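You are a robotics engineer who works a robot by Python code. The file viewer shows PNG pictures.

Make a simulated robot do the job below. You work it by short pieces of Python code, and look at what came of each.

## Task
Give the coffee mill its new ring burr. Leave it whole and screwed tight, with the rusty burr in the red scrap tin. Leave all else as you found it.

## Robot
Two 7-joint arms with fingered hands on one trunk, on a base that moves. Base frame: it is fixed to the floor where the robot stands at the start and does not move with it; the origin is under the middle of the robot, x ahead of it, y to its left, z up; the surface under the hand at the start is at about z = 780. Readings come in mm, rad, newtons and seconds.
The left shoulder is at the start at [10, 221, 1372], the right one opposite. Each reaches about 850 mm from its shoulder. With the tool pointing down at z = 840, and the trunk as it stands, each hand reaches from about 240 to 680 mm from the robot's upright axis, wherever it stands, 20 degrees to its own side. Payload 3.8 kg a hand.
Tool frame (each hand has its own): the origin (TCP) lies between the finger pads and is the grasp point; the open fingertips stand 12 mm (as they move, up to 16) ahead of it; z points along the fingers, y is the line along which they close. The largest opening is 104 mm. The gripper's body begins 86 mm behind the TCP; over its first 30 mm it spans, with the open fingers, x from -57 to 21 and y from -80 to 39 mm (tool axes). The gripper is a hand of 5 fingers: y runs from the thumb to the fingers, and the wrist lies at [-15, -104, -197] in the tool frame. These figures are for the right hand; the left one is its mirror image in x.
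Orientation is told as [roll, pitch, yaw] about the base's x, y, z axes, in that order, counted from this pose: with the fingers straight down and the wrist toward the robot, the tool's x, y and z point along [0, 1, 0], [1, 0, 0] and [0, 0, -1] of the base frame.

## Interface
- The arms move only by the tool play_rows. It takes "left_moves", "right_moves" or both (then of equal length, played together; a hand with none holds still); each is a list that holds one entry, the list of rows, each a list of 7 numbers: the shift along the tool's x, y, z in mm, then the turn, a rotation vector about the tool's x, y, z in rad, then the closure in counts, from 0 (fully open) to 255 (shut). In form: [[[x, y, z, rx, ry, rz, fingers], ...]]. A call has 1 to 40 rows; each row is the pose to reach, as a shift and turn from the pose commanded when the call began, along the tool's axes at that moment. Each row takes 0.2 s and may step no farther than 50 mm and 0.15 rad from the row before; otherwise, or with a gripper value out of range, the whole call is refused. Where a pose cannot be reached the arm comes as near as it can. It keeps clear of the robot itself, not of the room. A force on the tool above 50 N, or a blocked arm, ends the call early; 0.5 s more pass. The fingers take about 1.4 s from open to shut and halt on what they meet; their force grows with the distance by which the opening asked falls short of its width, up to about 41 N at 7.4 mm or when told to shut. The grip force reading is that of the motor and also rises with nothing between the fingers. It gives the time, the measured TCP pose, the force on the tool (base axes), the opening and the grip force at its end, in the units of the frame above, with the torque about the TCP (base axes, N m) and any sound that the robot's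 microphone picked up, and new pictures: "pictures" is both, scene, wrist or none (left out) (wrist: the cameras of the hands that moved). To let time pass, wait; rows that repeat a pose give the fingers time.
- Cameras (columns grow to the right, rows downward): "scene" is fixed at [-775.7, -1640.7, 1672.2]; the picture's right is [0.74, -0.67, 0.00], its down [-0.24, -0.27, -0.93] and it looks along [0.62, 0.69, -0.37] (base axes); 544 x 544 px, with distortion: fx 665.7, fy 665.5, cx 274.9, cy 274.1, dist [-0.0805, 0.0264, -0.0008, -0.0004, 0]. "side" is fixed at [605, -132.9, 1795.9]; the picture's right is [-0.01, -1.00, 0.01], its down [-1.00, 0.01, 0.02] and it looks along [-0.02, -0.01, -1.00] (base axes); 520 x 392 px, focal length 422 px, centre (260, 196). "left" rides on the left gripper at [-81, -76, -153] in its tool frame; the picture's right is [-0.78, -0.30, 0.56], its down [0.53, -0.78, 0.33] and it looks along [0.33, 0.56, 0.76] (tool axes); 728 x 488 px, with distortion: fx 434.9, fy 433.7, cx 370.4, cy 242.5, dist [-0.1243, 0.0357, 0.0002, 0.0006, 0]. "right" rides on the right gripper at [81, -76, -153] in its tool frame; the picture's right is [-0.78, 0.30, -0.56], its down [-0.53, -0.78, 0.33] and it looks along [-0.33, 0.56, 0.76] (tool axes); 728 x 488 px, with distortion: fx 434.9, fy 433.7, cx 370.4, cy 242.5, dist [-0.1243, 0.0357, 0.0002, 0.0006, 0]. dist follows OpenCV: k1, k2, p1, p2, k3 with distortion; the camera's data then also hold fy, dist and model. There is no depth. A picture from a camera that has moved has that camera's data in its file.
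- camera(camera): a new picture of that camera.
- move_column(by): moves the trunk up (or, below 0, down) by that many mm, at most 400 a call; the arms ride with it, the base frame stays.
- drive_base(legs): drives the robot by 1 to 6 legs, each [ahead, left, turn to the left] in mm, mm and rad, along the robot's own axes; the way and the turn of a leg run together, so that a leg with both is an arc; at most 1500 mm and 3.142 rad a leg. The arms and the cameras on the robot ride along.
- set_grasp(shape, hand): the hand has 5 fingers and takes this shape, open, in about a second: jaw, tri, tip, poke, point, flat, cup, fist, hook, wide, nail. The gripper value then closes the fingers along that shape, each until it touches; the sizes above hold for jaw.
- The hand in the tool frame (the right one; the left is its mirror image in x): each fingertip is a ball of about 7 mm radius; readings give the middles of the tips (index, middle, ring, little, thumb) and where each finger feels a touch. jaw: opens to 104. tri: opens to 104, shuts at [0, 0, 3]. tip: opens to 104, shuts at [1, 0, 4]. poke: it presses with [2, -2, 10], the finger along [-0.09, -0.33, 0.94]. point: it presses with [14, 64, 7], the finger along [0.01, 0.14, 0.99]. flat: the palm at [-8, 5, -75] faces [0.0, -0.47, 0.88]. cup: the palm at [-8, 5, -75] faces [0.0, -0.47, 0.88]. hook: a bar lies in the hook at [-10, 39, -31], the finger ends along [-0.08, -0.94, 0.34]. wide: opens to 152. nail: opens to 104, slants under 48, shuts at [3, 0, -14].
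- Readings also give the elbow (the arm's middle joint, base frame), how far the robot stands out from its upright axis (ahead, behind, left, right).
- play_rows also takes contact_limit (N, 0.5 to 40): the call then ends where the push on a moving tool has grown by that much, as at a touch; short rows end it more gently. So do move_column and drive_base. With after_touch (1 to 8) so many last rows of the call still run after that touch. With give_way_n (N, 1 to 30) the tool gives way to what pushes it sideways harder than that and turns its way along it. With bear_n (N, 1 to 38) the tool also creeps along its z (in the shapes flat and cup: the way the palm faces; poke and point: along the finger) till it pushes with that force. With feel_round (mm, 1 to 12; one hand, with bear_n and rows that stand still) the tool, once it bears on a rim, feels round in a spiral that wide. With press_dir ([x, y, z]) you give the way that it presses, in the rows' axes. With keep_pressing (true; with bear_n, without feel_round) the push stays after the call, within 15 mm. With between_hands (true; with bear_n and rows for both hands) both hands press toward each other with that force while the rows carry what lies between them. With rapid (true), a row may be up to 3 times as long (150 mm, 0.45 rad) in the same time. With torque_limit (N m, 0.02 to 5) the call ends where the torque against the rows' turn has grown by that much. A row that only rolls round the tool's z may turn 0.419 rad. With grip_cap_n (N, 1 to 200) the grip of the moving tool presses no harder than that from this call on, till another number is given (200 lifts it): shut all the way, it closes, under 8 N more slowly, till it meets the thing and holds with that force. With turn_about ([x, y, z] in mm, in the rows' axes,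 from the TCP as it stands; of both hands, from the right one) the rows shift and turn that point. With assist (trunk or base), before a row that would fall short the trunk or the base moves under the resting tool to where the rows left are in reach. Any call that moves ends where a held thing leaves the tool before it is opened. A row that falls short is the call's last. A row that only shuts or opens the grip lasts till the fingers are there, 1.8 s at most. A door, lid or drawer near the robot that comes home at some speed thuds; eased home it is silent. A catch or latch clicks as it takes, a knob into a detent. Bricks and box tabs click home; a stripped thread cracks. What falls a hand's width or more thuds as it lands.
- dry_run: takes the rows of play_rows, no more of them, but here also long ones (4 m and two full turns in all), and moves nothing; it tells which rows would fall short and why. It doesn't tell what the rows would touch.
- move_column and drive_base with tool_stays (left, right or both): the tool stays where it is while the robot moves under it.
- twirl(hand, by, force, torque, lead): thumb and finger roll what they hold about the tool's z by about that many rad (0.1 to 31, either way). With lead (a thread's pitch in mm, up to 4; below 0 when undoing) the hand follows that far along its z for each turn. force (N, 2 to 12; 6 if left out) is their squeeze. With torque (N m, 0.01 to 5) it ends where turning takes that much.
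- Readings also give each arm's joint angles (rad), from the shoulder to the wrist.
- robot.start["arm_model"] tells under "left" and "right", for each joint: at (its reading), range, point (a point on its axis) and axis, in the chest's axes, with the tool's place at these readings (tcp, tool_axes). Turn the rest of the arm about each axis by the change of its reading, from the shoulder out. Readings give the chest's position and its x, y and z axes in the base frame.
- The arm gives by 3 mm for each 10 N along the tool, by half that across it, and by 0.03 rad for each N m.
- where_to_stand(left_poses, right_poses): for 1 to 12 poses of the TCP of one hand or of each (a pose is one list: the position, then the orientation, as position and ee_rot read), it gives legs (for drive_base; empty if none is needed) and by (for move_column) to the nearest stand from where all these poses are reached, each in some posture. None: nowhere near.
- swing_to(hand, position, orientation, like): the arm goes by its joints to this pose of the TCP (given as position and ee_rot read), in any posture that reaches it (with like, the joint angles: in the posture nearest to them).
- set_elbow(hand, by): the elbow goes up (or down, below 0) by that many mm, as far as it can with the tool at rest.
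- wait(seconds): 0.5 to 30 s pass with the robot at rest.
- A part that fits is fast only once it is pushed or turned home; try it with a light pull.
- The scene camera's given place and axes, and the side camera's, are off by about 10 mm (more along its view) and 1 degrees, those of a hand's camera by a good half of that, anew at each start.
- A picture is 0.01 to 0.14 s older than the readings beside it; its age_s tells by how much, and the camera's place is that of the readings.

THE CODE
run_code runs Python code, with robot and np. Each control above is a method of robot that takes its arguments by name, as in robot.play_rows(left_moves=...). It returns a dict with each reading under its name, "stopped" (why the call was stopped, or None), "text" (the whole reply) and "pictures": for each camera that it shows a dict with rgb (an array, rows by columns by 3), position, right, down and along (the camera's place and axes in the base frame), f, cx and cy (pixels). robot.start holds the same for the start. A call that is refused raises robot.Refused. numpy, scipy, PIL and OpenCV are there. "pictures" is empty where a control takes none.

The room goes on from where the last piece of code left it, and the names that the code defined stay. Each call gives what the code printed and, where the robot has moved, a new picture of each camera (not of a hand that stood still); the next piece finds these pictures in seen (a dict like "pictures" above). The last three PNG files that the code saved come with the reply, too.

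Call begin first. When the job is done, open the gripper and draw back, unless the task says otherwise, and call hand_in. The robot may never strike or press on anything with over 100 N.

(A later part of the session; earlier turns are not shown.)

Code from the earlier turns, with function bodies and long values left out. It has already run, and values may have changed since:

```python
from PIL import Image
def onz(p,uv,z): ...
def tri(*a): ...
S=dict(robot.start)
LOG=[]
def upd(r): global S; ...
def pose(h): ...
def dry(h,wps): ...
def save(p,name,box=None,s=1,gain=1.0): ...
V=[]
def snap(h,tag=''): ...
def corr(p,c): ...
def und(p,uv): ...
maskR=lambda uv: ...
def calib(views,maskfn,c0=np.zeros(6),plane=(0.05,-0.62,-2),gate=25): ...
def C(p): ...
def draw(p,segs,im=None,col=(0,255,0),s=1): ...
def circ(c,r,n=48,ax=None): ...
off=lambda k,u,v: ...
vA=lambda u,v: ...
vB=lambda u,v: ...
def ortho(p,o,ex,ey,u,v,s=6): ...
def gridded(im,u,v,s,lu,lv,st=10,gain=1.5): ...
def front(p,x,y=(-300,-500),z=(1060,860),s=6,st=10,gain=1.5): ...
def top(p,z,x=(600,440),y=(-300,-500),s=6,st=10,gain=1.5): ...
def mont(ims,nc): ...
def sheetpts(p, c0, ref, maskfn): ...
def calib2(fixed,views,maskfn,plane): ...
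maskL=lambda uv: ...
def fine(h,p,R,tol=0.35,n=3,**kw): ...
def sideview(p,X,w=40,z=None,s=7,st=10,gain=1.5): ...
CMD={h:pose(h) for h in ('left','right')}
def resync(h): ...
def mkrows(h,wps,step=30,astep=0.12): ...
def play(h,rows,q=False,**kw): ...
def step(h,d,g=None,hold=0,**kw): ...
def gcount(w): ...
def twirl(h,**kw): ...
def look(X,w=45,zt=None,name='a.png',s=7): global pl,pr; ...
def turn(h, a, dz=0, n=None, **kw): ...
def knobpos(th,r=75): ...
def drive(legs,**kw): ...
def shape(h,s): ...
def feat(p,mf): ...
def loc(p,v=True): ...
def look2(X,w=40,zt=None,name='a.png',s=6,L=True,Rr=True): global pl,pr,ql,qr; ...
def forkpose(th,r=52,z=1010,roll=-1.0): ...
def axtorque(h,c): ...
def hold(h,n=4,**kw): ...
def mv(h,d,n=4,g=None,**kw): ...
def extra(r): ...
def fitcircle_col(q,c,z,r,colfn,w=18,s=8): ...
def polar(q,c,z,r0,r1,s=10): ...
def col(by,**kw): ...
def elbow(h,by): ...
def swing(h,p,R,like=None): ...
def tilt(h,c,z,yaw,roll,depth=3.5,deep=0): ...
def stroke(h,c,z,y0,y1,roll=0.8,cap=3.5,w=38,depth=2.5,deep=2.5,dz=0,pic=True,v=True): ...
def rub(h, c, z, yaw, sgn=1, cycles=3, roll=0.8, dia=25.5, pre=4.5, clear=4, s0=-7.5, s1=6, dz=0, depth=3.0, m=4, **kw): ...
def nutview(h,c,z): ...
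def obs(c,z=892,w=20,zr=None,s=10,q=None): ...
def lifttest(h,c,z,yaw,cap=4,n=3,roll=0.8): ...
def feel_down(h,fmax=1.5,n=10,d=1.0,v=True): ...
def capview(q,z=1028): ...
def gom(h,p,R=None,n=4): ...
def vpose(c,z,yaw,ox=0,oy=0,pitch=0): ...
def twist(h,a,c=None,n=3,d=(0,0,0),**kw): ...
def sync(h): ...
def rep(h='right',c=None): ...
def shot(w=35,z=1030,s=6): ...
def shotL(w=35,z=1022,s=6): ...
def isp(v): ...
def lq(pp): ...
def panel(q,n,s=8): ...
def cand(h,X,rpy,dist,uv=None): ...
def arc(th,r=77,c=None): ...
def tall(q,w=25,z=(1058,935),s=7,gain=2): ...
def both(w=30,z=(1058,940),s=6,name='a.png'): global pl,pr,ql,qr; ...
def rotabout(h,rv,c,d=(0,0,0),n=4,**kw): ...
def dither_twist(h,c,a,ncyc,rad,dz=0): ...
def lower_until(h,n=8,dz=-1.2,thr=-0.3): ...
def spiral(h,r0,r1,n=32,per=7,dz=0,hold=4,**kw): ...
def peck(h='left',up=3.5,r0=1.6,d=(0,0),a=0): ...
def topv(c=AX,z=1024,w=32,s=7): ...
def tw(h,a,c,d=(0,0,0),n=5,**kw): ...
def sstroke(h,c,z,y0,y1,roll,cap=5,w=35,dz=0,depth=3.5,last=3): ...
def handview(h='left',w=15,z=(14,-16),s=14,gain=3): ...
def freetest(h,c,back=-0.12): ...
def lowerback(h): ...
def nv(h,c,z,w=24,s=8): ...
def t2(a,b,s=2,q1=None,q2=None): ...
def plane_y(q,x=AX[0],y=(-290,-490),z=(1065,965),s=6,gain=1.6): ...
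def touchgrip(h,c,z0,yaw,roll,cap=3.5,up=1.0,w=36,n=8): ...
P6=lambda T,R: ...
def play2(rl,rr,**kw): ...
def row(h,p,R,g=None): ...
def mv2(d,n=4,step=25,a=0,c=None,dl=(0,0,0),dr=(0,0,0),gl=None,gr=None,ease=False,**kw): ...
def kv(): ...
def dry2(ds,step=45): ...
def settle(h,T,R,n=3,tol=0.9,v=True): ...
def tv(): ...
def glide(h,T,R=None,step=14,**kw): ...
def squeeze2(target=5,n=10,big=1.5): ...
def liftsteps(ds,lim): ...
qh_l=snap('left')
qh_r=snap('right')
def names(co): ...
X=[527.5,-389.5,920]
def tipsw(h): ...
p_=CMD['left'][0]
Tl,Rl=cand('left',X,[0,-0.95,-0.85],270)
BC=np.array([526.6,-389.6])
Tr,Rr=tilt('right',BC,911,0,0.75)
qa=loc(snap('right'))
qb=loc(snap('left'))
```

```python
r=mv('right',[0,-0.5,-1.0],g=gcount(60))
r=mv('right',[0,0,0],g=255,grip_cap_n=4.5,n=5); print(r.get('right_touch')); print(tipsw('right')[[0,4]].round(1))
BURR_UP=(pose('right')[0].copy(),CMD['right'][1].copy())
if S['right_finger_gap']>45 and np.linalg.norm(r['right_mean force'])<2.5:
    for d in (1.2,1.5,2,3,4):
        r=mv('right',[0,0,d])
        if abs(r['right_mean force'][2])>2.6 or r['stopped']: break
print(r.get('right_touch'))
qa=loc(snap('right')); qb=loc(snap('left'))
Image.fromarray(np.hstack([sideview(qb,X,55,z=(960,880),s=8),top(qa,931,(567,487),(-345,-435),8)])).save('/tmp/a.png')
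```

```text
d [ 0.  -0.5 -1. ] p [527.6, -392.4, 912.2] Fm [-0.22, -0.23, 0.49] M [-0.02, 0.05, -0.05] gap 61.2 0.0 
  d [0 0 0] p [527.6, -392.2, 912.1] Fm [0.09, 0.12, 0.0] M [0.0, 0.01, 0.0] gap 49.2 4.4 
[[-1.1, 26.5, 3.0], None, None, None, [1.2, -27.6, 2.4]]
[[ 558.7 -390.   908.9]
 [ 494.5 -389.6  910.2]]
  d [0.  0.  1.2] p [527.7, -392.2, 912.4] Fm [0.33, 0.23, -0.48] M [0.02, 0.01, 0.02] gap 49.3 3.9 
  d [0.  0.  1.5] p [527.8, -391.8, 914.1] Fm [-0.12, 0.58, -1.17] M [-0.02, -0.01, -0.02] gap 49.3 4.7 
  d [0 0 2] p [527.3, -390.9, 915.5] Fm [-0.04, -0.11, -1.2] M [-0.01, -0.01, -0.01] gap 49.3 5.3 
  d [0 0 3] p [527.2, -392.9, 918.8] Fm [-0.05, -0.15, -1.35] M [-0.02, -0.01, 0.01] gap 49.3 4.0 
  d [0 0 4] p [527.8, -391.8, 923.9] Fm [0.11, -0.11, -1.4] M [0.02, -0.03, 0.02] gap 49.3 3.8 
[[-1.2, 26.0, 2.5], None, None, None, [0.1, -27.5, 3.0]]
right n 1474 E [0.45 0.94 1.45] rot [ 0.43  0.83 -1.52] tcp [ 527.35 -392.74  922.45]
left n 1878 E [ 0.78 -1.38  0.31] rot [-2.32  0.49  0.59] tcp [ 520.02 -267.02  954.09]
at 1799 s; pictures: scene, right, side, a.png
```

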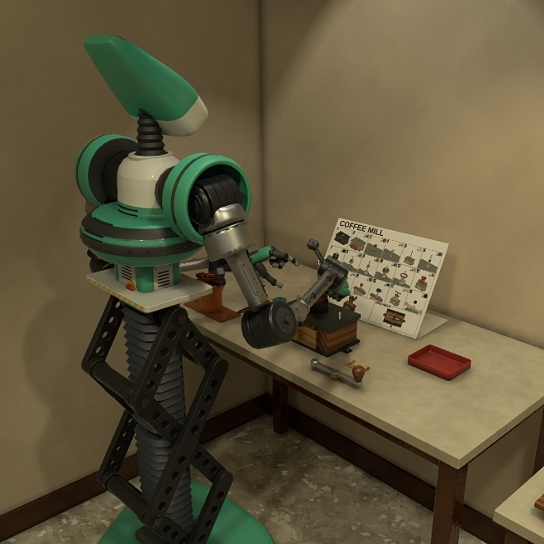

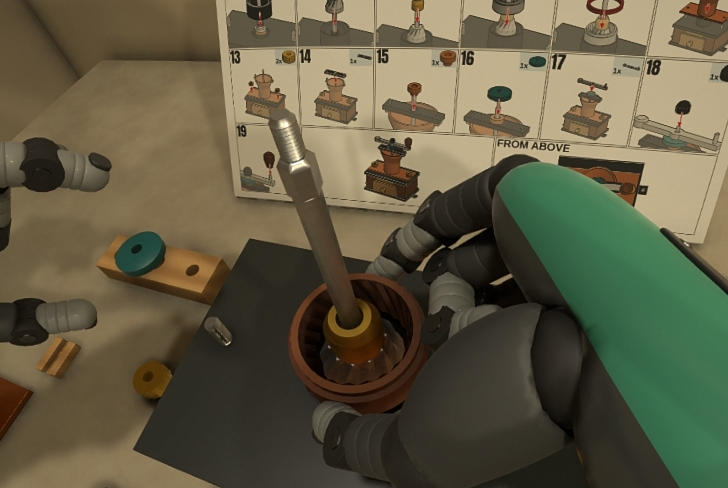

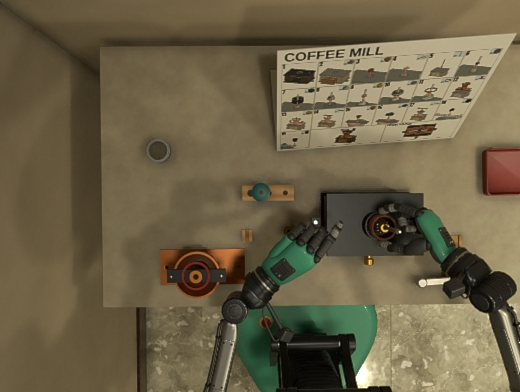

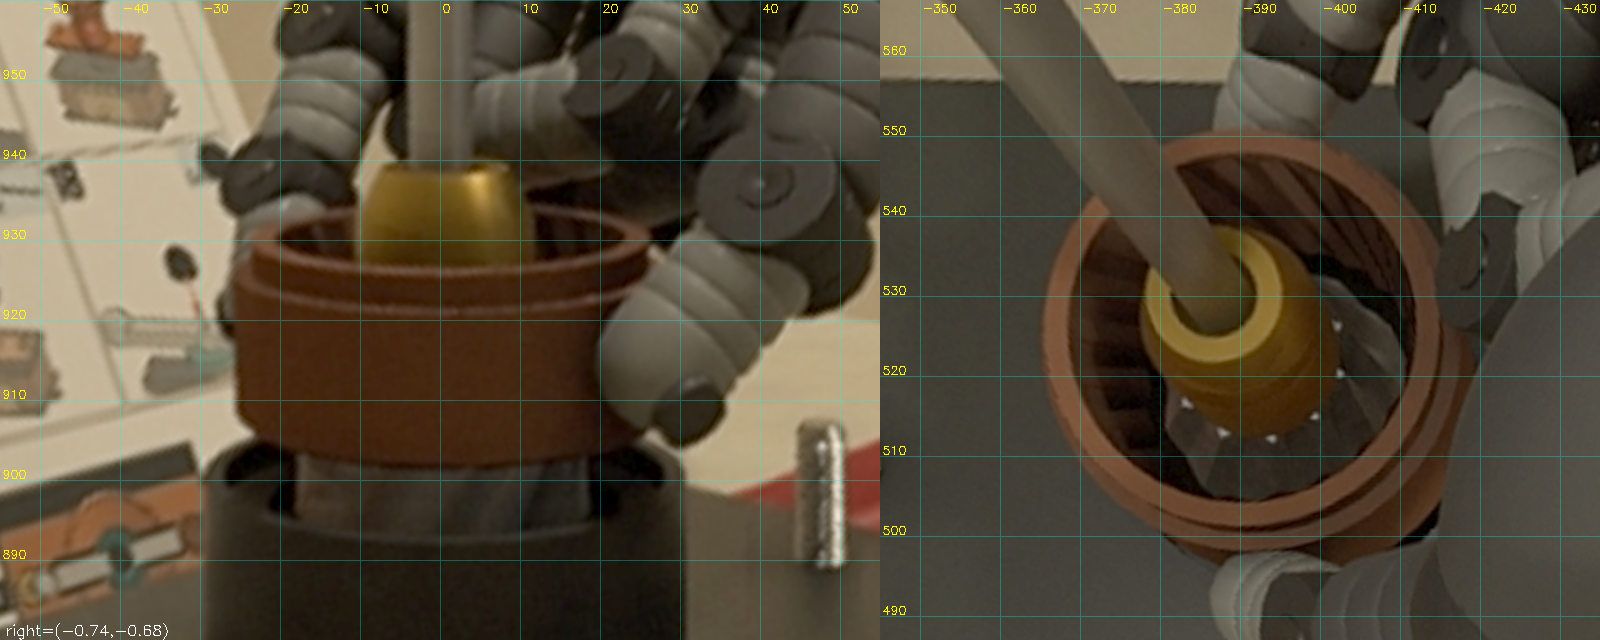

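```python
p_=CMD['right'][0]; Rr=CMD['right'][1]
dry('right',[([p_[0],p_[1],1066],Rr),([630,-730,1000],Rr),([634,-735,795],Rr)])
glide('right',[p_[0],p_[1],960],step=5)
r=glide('right',[p_[0],p_[1],1066],step=9)
print(r.get('right_touch'))
```

```text
right hand would fall short: row 14, 15, 16, 17 (row 14: the arm is stretched; short by 38.0 mm and 0.0 rad; the last pose is in reach with the trunk moved by -200.0 mm; with assist the robot looks for a place from which the rows are in reach)
right fingertips at the last pose, as now bent (base frame): [[666.0, -732.0, 793.0], [633.0, -780.0, 831.0], [630.0, -797.0, 825.0], [630.0, -809.0, 820.0], [601.0, -733.0, 794.0]]
  p [528.0, -392.2, 959.8] Fm [-0.31, 0.03, -1.47] gap 49.3 
  p [526.4, -390.4, 1066.0] Fm [-0.08, -0.41, -1.01] gap 49.3 
[[-1.3, 26.8, 3.6], None, None, None, [-0.5, -27.8, 2.1]]
at 1804 s; pictures: scene, right, side
```

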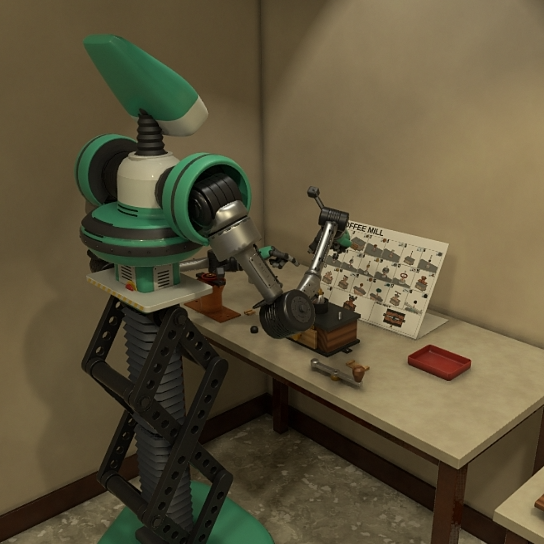

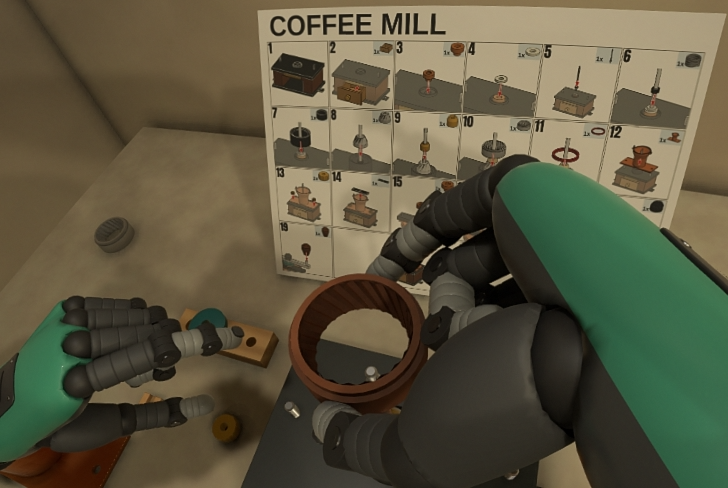

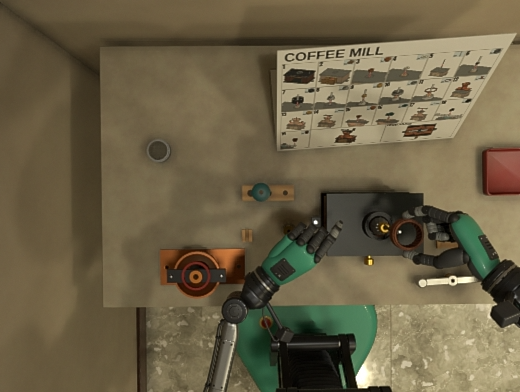

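```python
Rr=tilt('right',BC,911,-0.25,0.75)[1]
glide('right',[570,-680,1010],Rr,step=14)
glide('left',[510,-250,1040],step=15)
Rl=tilt('left',BC,911,0.6,0.75)[1]
glide('left',[520,-20,1040],Rl,step=18)
col(-170,tool_stays='both')
print(S['left_elbow'],S['right_elbow'],S['right_finger_gap'])
dry('right',[([634,-712,900],Rr),([634,-712,794],Rr)])
for yaw in (0.6,0.9,1.2):
    print(yaw); dry('left',[tilt('left',[698,95],900,yaw,0.75),tilt('left',[698,95],791,yaw,0.75)])
```

```text
p [571.4, -682.1, 1010.8] Fm [0.05, -0.02, -1.48] gap 49.0 
  p [509.2, -250.8, 1039.6] Fm [0.16, -0.23, 0.26] gap 72.1 
  p [519.1, -19.9, 1041.3] Fm [0.1, 0.33, 0.09] gap 72.1 
[-208.0, 248.0] [65.9, -298.6, 1137.8] None
[198.0, 47.4, 885.2] [155.1, -762.0, 972.7] 49.0
every row is in reach
right fingertips at the last pose, as now bent (base frame): [[664.0, -718.0, 790.0], [620.0, -755.0, 828.0], [613.0, -771.0, 822.0], [610.0, -782.0, 817.0], [601.0, -703.0, 790.0]]
0.6
every row is in reach
left fingertips at the last pose, as now bent (base frame): [[733.0, 117.0, 789.0], [672.0, 126.0, 820.0], [659.0, 139.0, 815.0], [652.0, 147.0, 812.0], [662.0, 70.0, 790.0]]
0.9
every row is in reach
left fingertips at the last pose, as now bent (base frame): [[724.0, 126.0, 789.0], [663.0, 116.0, 820.0], [648.0, 125.0, 816.0], [638.0, 131.0, 812.0], [671.0, 60.0, 790.0]]
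1.2
every row is in reach
left fingertips at the last pose, as now bent (base frame): [[713.0, 133.0, 789.0], [658.0, 105.0, 820.0], [641.0, 109.0, 816.0], [630.0, 112.0, 812.0], [682.0, 54.0, 790.0]]
at 1818 s; pictures: scene, right, left, side
```

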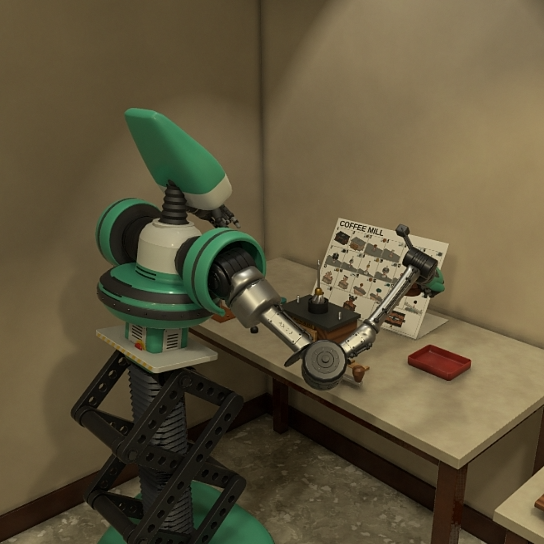

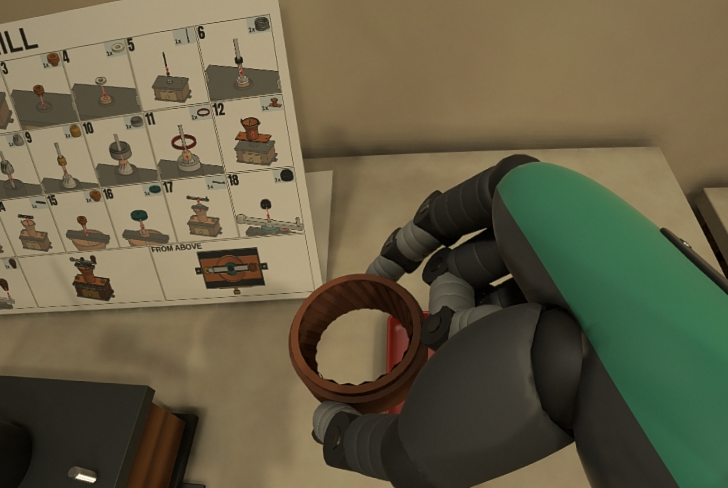

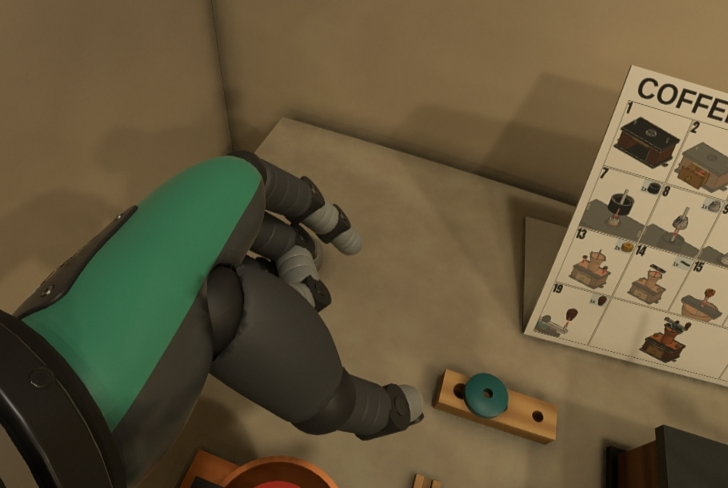

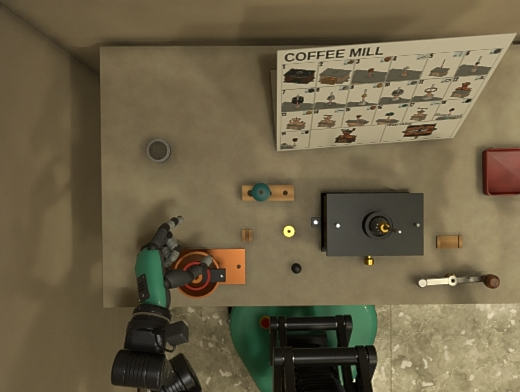

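```python
glide('right',[634,-714,850],Rr,step=12)
print(S['right_elbow'])
qa=loc(snap('right'))
Image.fromarray(top(qa,805,(710,560),(-640,-820),6)).save('/tmp/a.png')
```

```text
p [634.6, -713.6, 847.9] Fm [-0.06, 0.26, -1.59] gap 48.9 
[187.3, -725.2, 938.4]
right n 243 E [0.05 1.36 0.05] rot [ 0.14  0.16 -1.29] tcp [ 634.55 -714.96  847.85]
at 1822 s; pictures: scene, right, side, a.png
```

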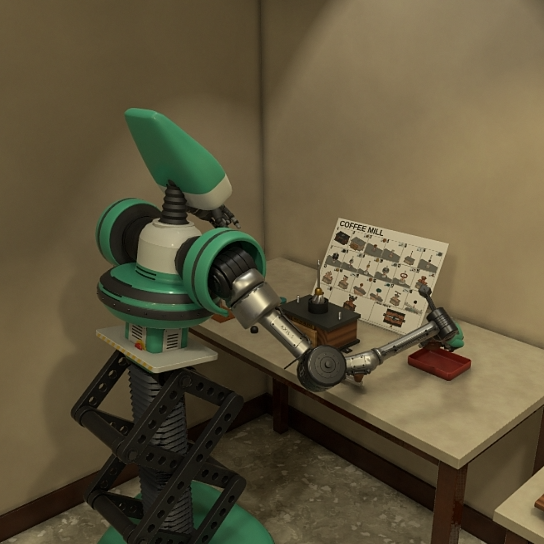

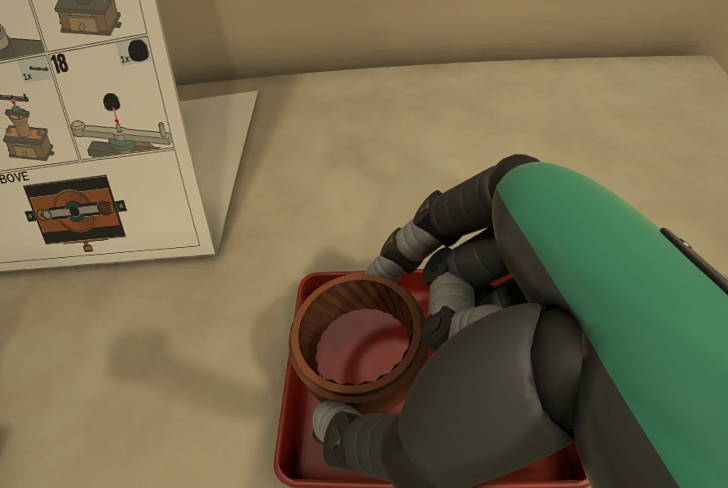

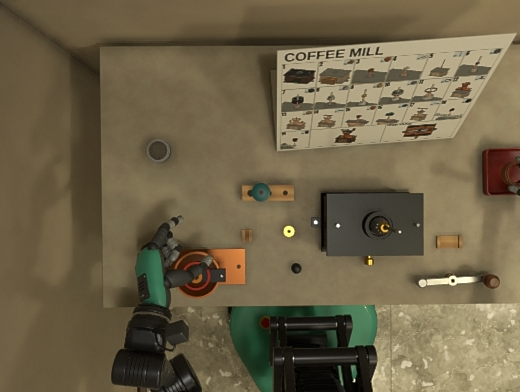

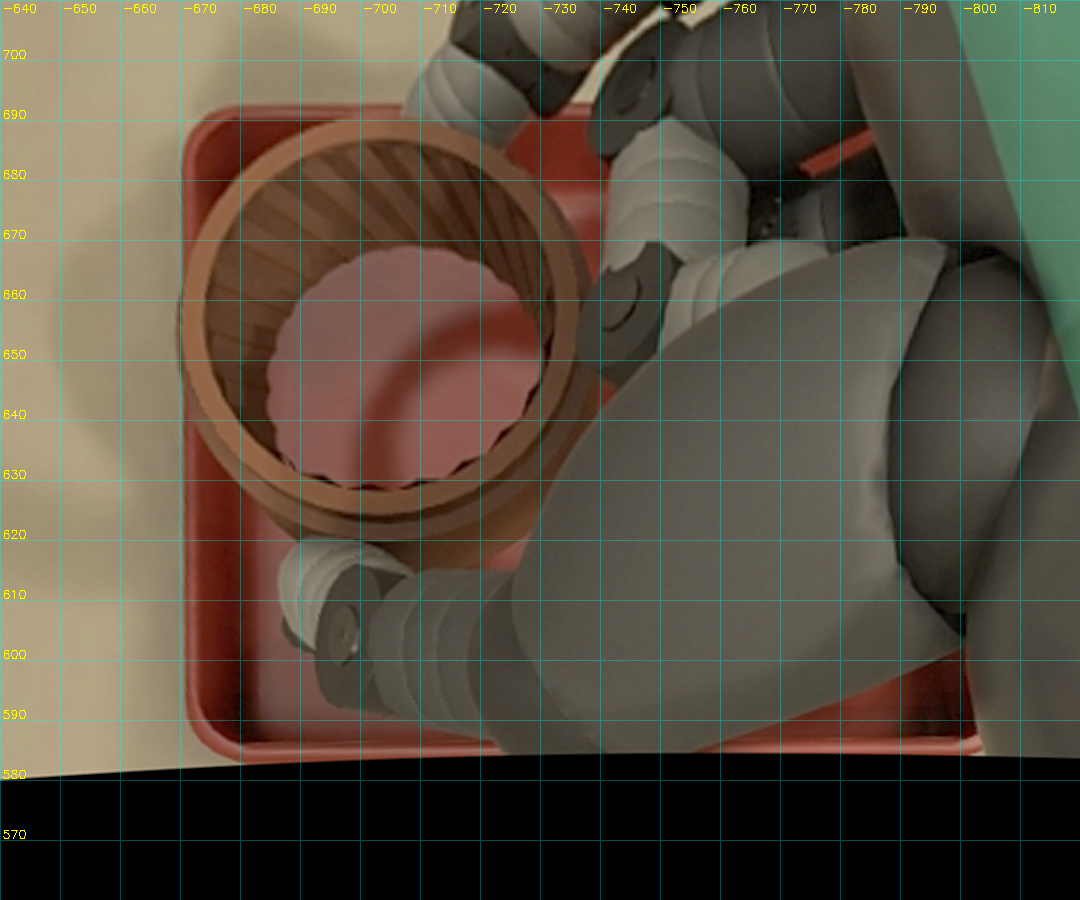

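```python
r=glide('right',[637,-713,815],Rr,step=7)
for i in range(12):
    r=mv('right',[0,0,-3 if S['right_position'][2]>802 else -1.5],n=3)
    if r['right_mean force'][2]>-0.5 or np.linalg.norm(r['right_mean force'][:2])>1.0: break
print(r.get('right_touch'))
```

```text
p [636.6, -714.5, 815.1] Fm [0.53, 0.18, -1.28] gap 48.9 
  d [ 0  0 -3] p [635.5, -713.3, 811.8] Fm [0.39, 0.08, -1.62] M [-0.03, 0.03, 0.01] gap 48.9 5.1 
  d [ 0  0 -3] p [637.3, -713.3, 809.4] Fm [-0.3, 0.29, -1.44] M [0.01, 0.0, -0.01] gap 48.9 4.4 
  d [ 0  0 -3] p [637.7, -712.6, 805.9] Fm [0.01, -0.61, -1.49] M [0.01, -0.01, -0.01] gap 48.9 5.0 
  d [ 0  0 -3] p [637.2, -713.7, 803.2] Fm [0.33, -0.22, -1.65] M [-0.02, 0.03, 0.0] gap 48.9 4.7 
  d [ 0  0 -3] p [636.8, -712.5, 798.8] Fm [0.13, -0.08, -1.42] M [-0.02, 0.0, -0.04] gap 48.9 4.6 
  d [ 0.   0.  -1.5] p [636.4, -713.4, 798.9] Fm [0.06, -0.04, -1.26] M [0.02, -0.01, 0.02] gap 48.9 4.7 
  d [ 0.   0.  -1.5] p [636.4, -714.2, 797.0] Fm [0.44, 0.13, 1.48] M [-0.01, 0.07, 0.01] gap 48.7 4.6 
[[-1.2, 26.1, 3.1], None, None, None, [1.3, -27.6, 2.5]]
at 1828 s; pictures: scene, right, side
```

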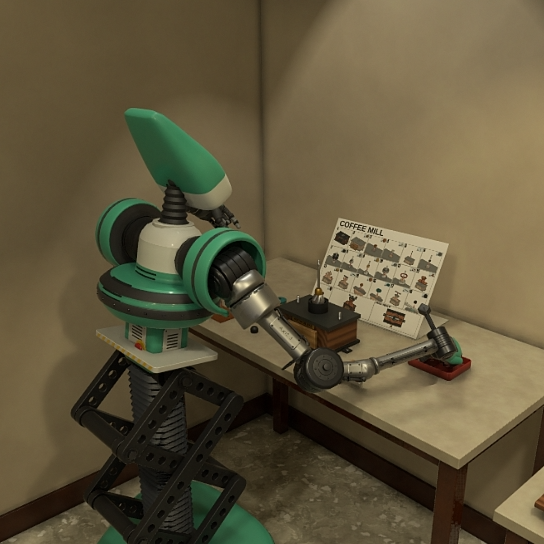

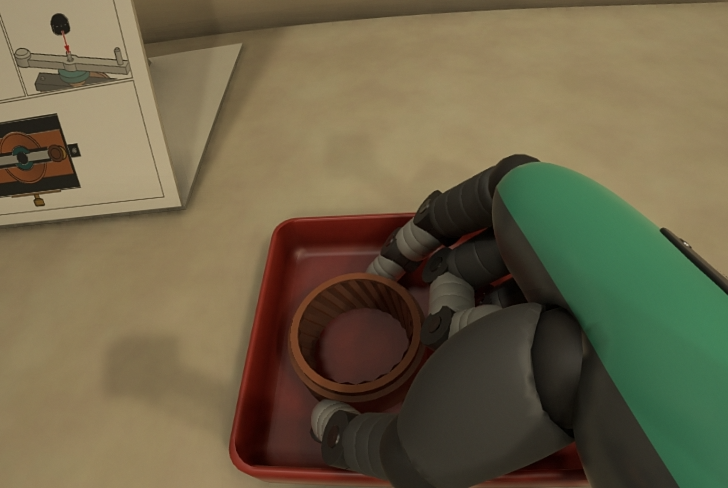

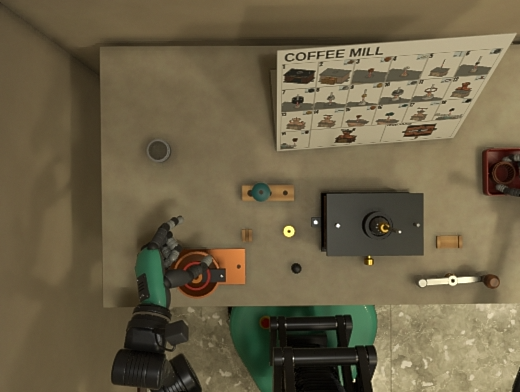

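```python
r=mv('right',[0,0,0.5],g=gcount(60),n=4)
r=mv('right',[0,0,10],n=2); 
glide('right',CMD['right'][0]+[0,0,60],step=12)
glide('right',[560,-660,1020],step=20)
NB=np.array([698,95.])
Tl,Rl=tilt('left',NB,791,0.6,0.75)
r=upd(robot.set_elbow(hand='left',by=120)); resync('left'); print(S['left_elbow'])
glide('left',[620,60,980],Rl,step=15); print(S['left_elbow'])
qb=loc(snap('left'))
```

```text
d [0.  0.  0.5] p [636.2, -714.1, 796.5] Fm [1.06, 0.13, 1.01] M [0.03, 0.05, -0.05] gap 60.8 0.0 
  d [ 0  0 10] p [636.8, -714.1, 806.9] Fm None M [0.01, 0.03, -0.02] gap 60.9 0.0 
  p [636.4, -713.8, 866.9] Fm [-0.1, 0.03, -0.21] gap 60.0 
  p [560.2, -660.1, 1020.8] Fm [0.23, -0.16, 0.23] gap 60.0 
[113.9, 181.6, 998.9]
  p [620.8, 59.6, 978.3] Fm [0.27, -0.1, 0.03] gap 72.1 
[145.9, 191.8, 1012.5]
left n 299 E [ 0.74 -2.23 -0.1 ] rot [0.16 1.11 0.78] tcp [620.06  61.83 978.4 ]
at 1838 s; pictures: scene, right, left, side
```

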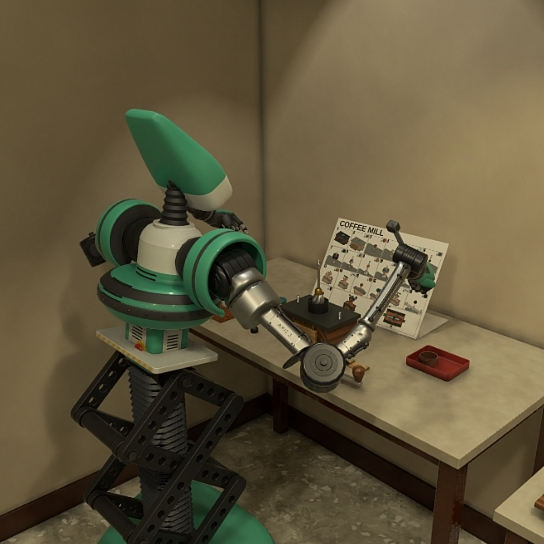

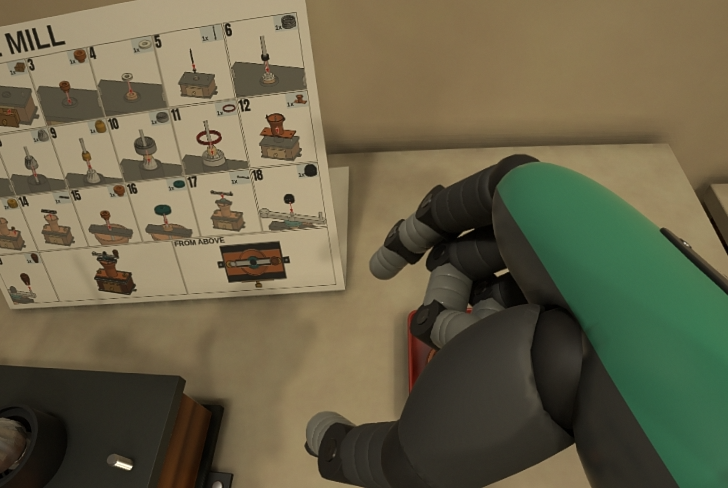

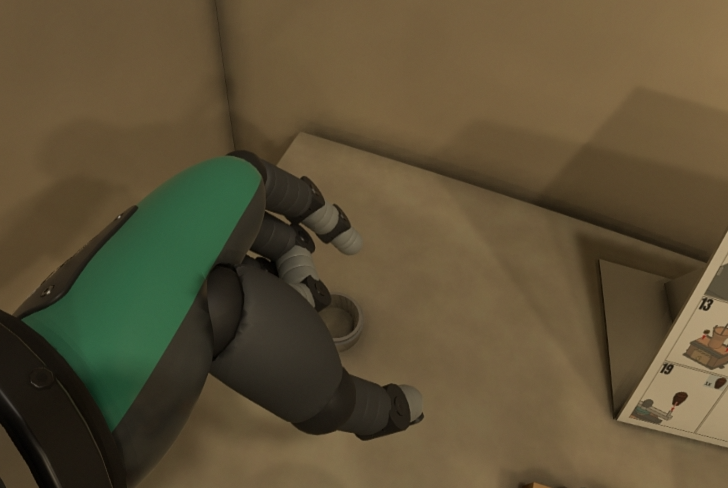

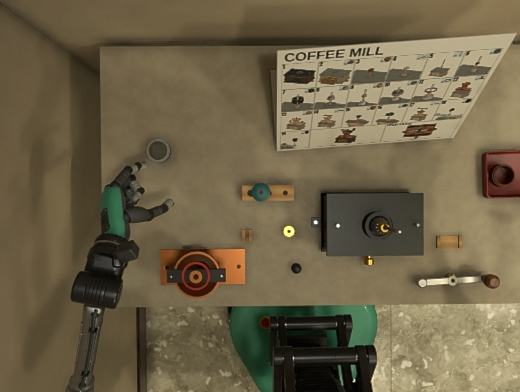

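```python
glide('left',Tl+[-15,10,70],Rl,step=14); print(S['left_elbow'])
p1=snap('left'); qb=loc(p1)
Image.fromarray(np.hstack([top(qb,800.5,(745,655),(140,50),9),sideview(qb,[698,95,795],45,s=9)])).save('/tmp/a.png')
```

```text
p [683.2, 107.6, 863.6] Fm [0.03, -0.15, 0.03] gap 72.1 
[182.7, 156.4, 967.3]
few 0
at 1841 s; pictures: scene, left, side, a.png
```

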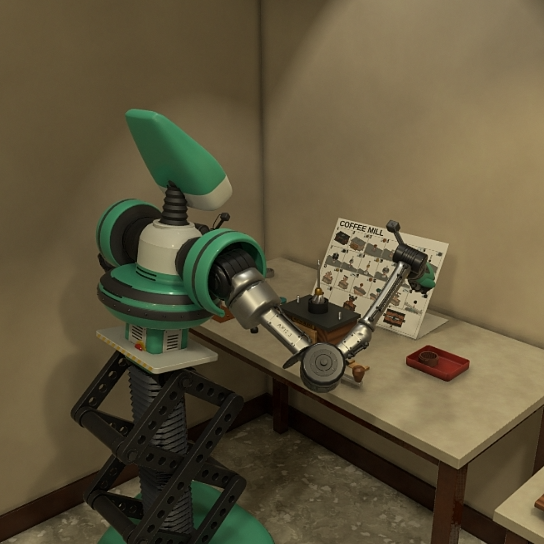

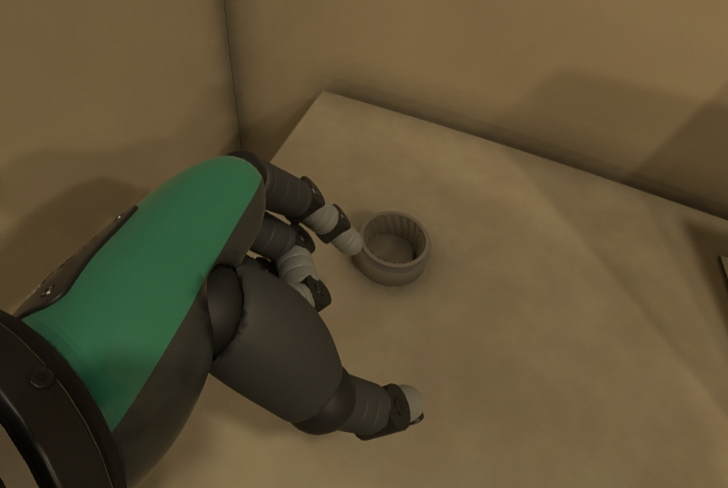

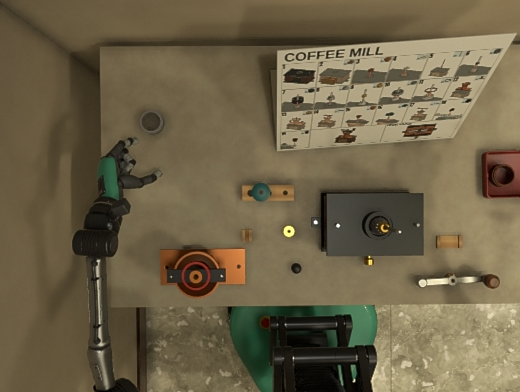

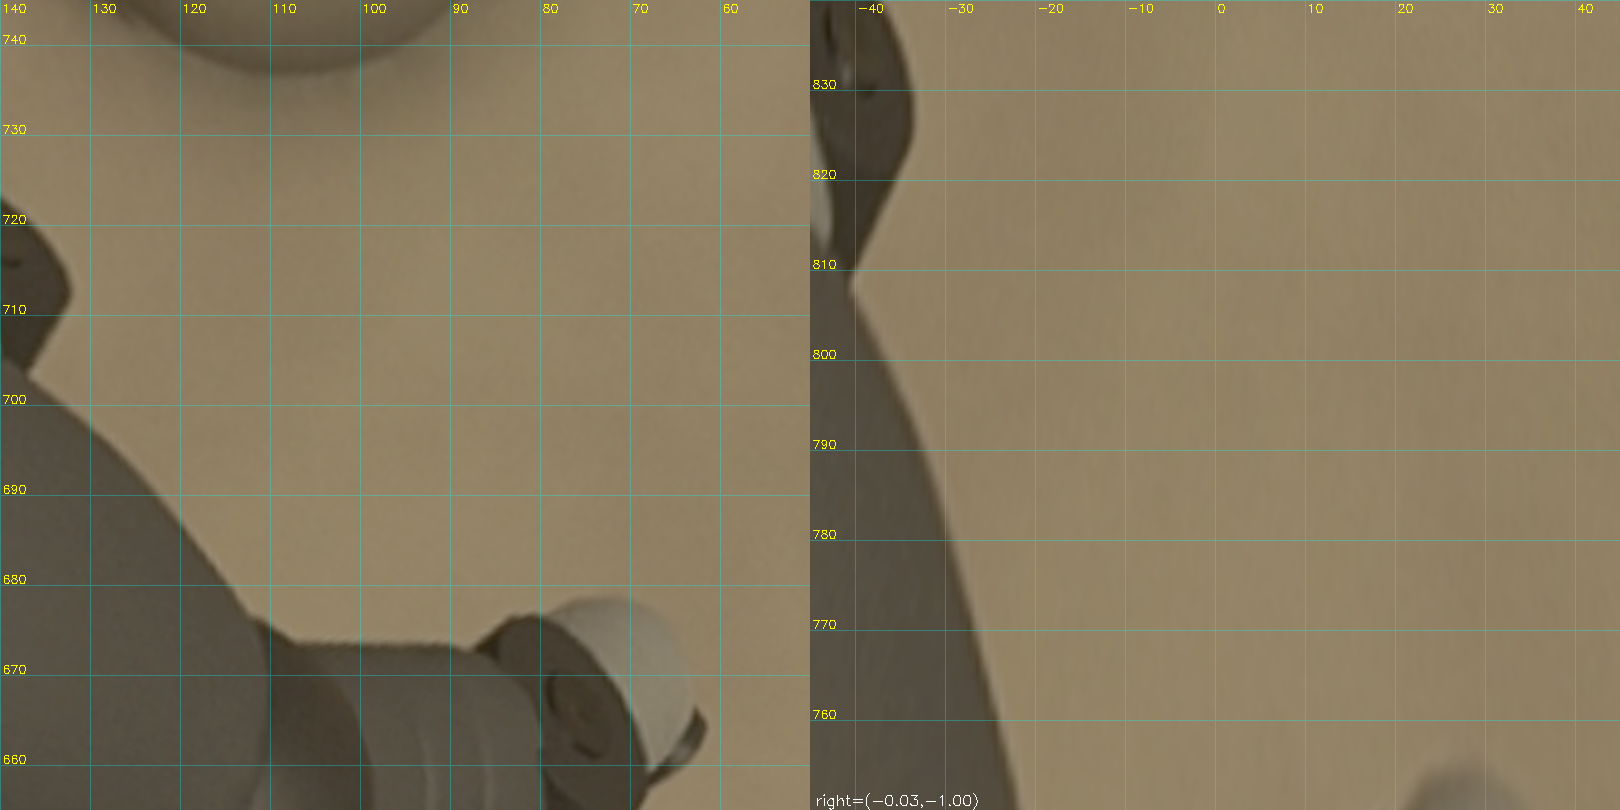

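```python
print(S['text'][-300:])
pl_=[v for v in V if v['h']=='left']
print(onz(C(pl_[-2]),(335,318),800), onz(C(pl_[-1]),(396,238),800))
print(onz(C(qh_l),(174,78-15),800),onz(C(qh_r),(365,98),800), tri((C(qh_l),(174,68)),(C(qh_r),(371,108))))
ps=snap('side'); print(onz(ps,(158,150),800),onz(ps,(152,121),800))
save(ps,'/tmp/a.png',(100,80,220,200),7,1.3)
save(pl_[-1],'/tmp/b.png',(330,180,470,310),7,1.5)
save(qh_l,'/tmp/c.png',(110,20,240,130),7,1.5)
print(len(LOG), LOG[-1] if len(LOG) else None)
```

```text
taken
[700.66  89.43 800.  ] [777.35 107.4  800.  ]
[712.19  93.75 800.  ] [722.96 100.14 800.  ] (array([712.98,  92.86, 793.79]), array([0.82, 0.82]))
[693.99  95.52 800.  ] [761.91 108.52 800.  ]
1550 taken
at 1841 s; pictures: a.png, b.png, c.png
```

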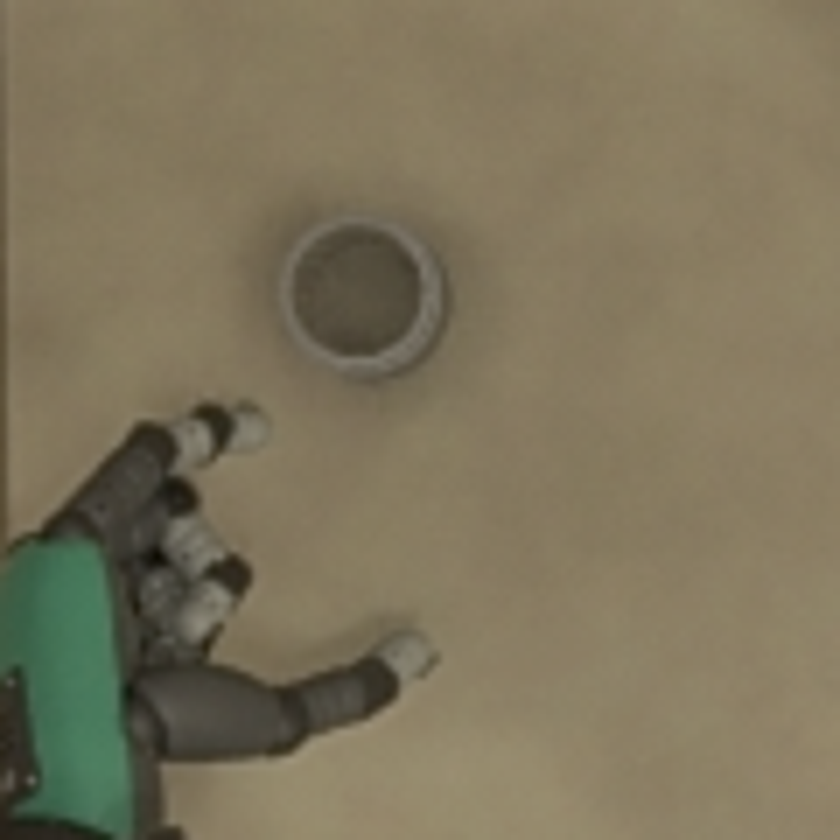

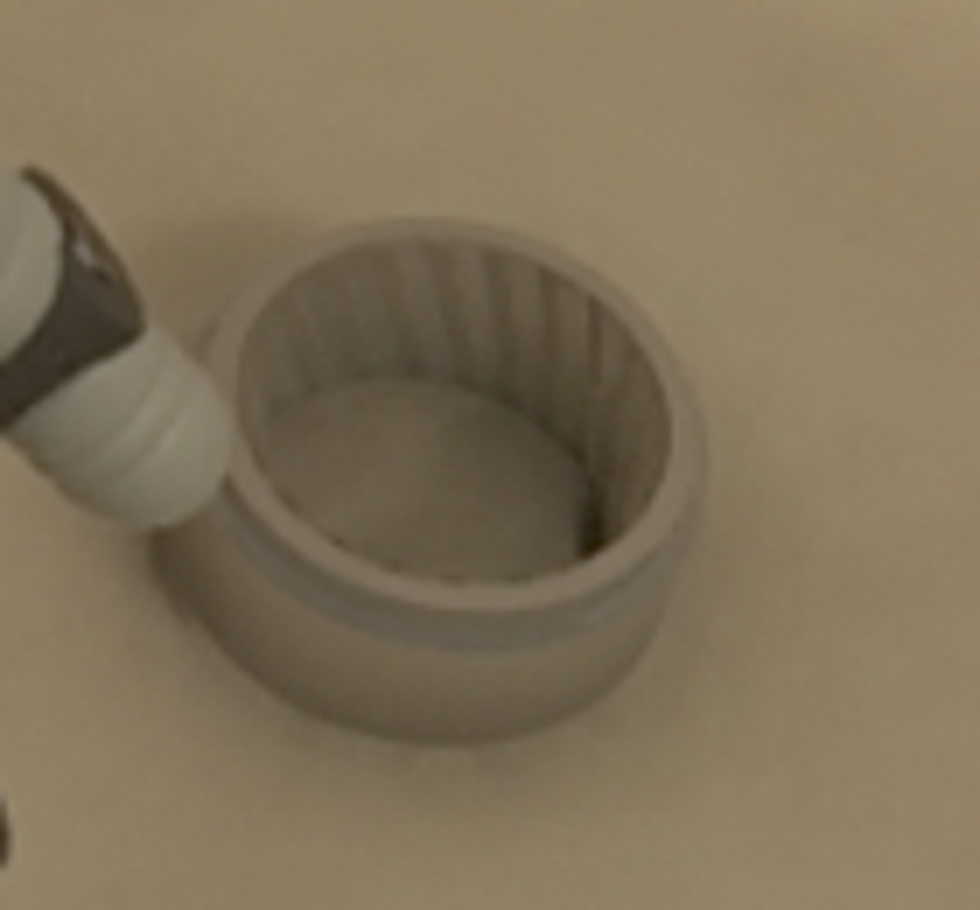

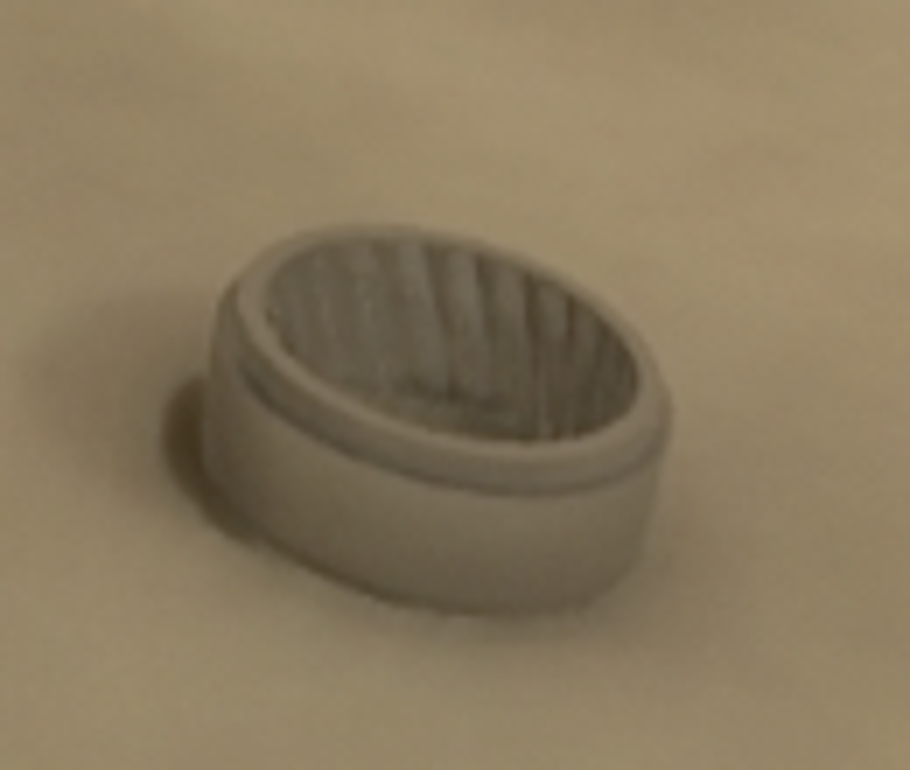

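```python
r=upd(robot.wait(seconds=2)); qb=C(snap('left'))
Image.fromarray(top(qb,800.5,(820,730),(150,60),9)).save('/tmp/a.png')
NB=np.array([776,107.])
for yaw in (0.6,0.9,1.2,1.5):
    print(yaw); dry('left',[tilt('left',NB,850,yaw,0.75),tilt('left',NB,791,yaw,0.75)])
```

```text
0.6
every row is in reach
left fingertips at the last pose, as now bent (base frame): [[811.0, 129.0, 791.0], [749.0, 138.0, 822.0], [737.0, 151.0, 818.0], [729.0, 159.0, 814.0], [740.0, 82.0, 791.0]]
0.9
every row is in reach
left fingertips at the last pose, as now bent (base frame): [[802.0, 139.0, 791.0], [741.0, 128.0, 822.0], [725.0, 137.0, 818.0], [716.0, 143.0, 814.0], [748.0, 73.0, 791.0]]
1.2
every row is in reach
left fingertips at the last pose, as now bent (base frame): [[791.0, 145.0, 791.0], [736.0, 117.0, 822.0], [718.0, 121.0, 818.0], [707.0, 124.0, 814.0], [759.0, 66.0, 791.0]]
1.5
every row is in reach
left fingertips at the last pose, as now bent (base frame): [[779.0, 148.0, 791.0], [734.0, 105.0, 822.0], [716.0, 103.0, 818.0], [705.0, 103.0, 814.0], [772.0, 63.0, 791.0]]
at 1843 s; pictures: scene, side, a.png
```

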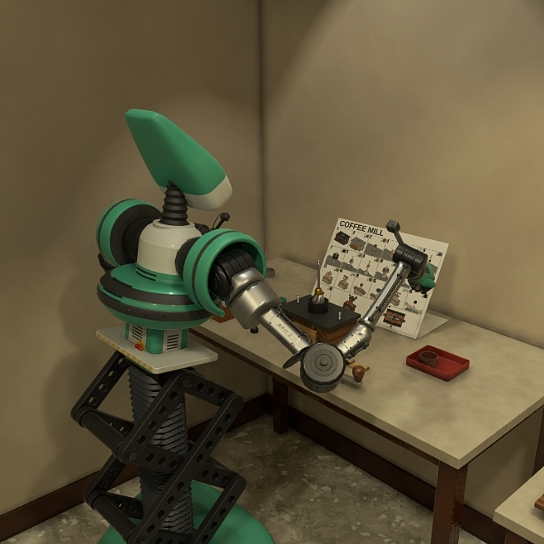

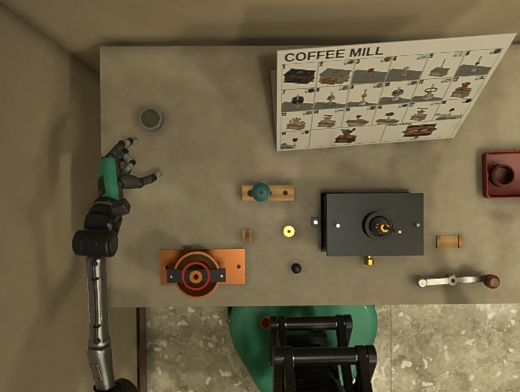

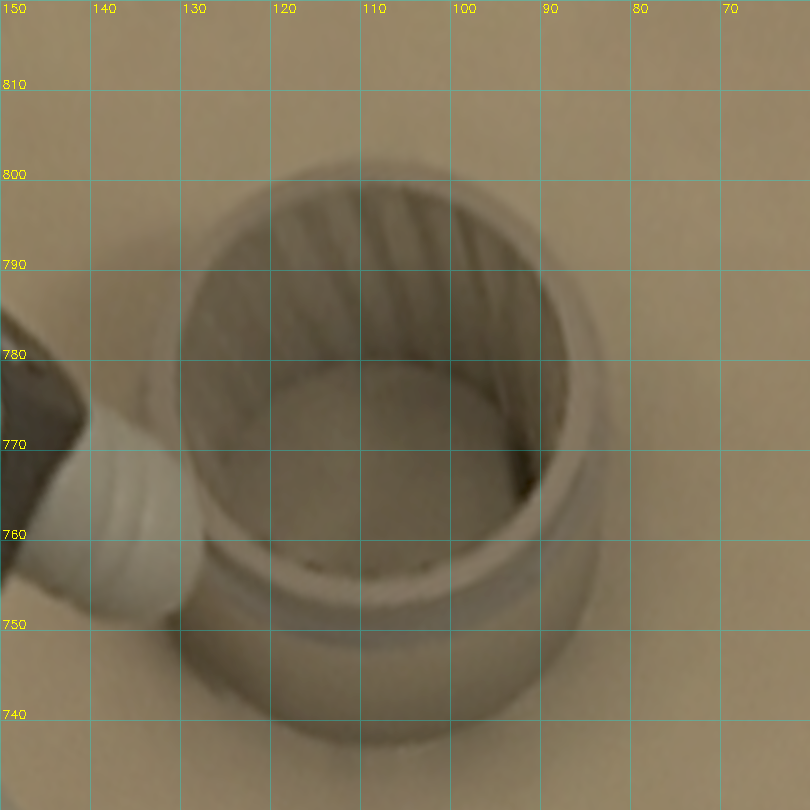

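```python
NB=np.array([777.5,108.5])
Tl,Rl=tilt('left',NB,791,0.9,0.75)
glide('left',Tl+[0,0,55],Rl,step=10); glide('left',Tl+[0,0,26],Rl,step=8); print(S['left_elbow'])
qb=C(snap('left'))
Image.fromarray(top(qb,800.5,(820,730),(150,60),9)).save('/tmp/a.png')
```

```text
p [775.4, 108.7, 848.8] Fm [-0.1, 0.25, -0.18] gap 72.1 
  p [774.6, 107.4, 818.9] Fm [-0.44, -0.14, -0.32] gap 72.1 
[268.9, 86.6, 947.8]
at 1847 s; pictures: scene, left, side, a.png
```

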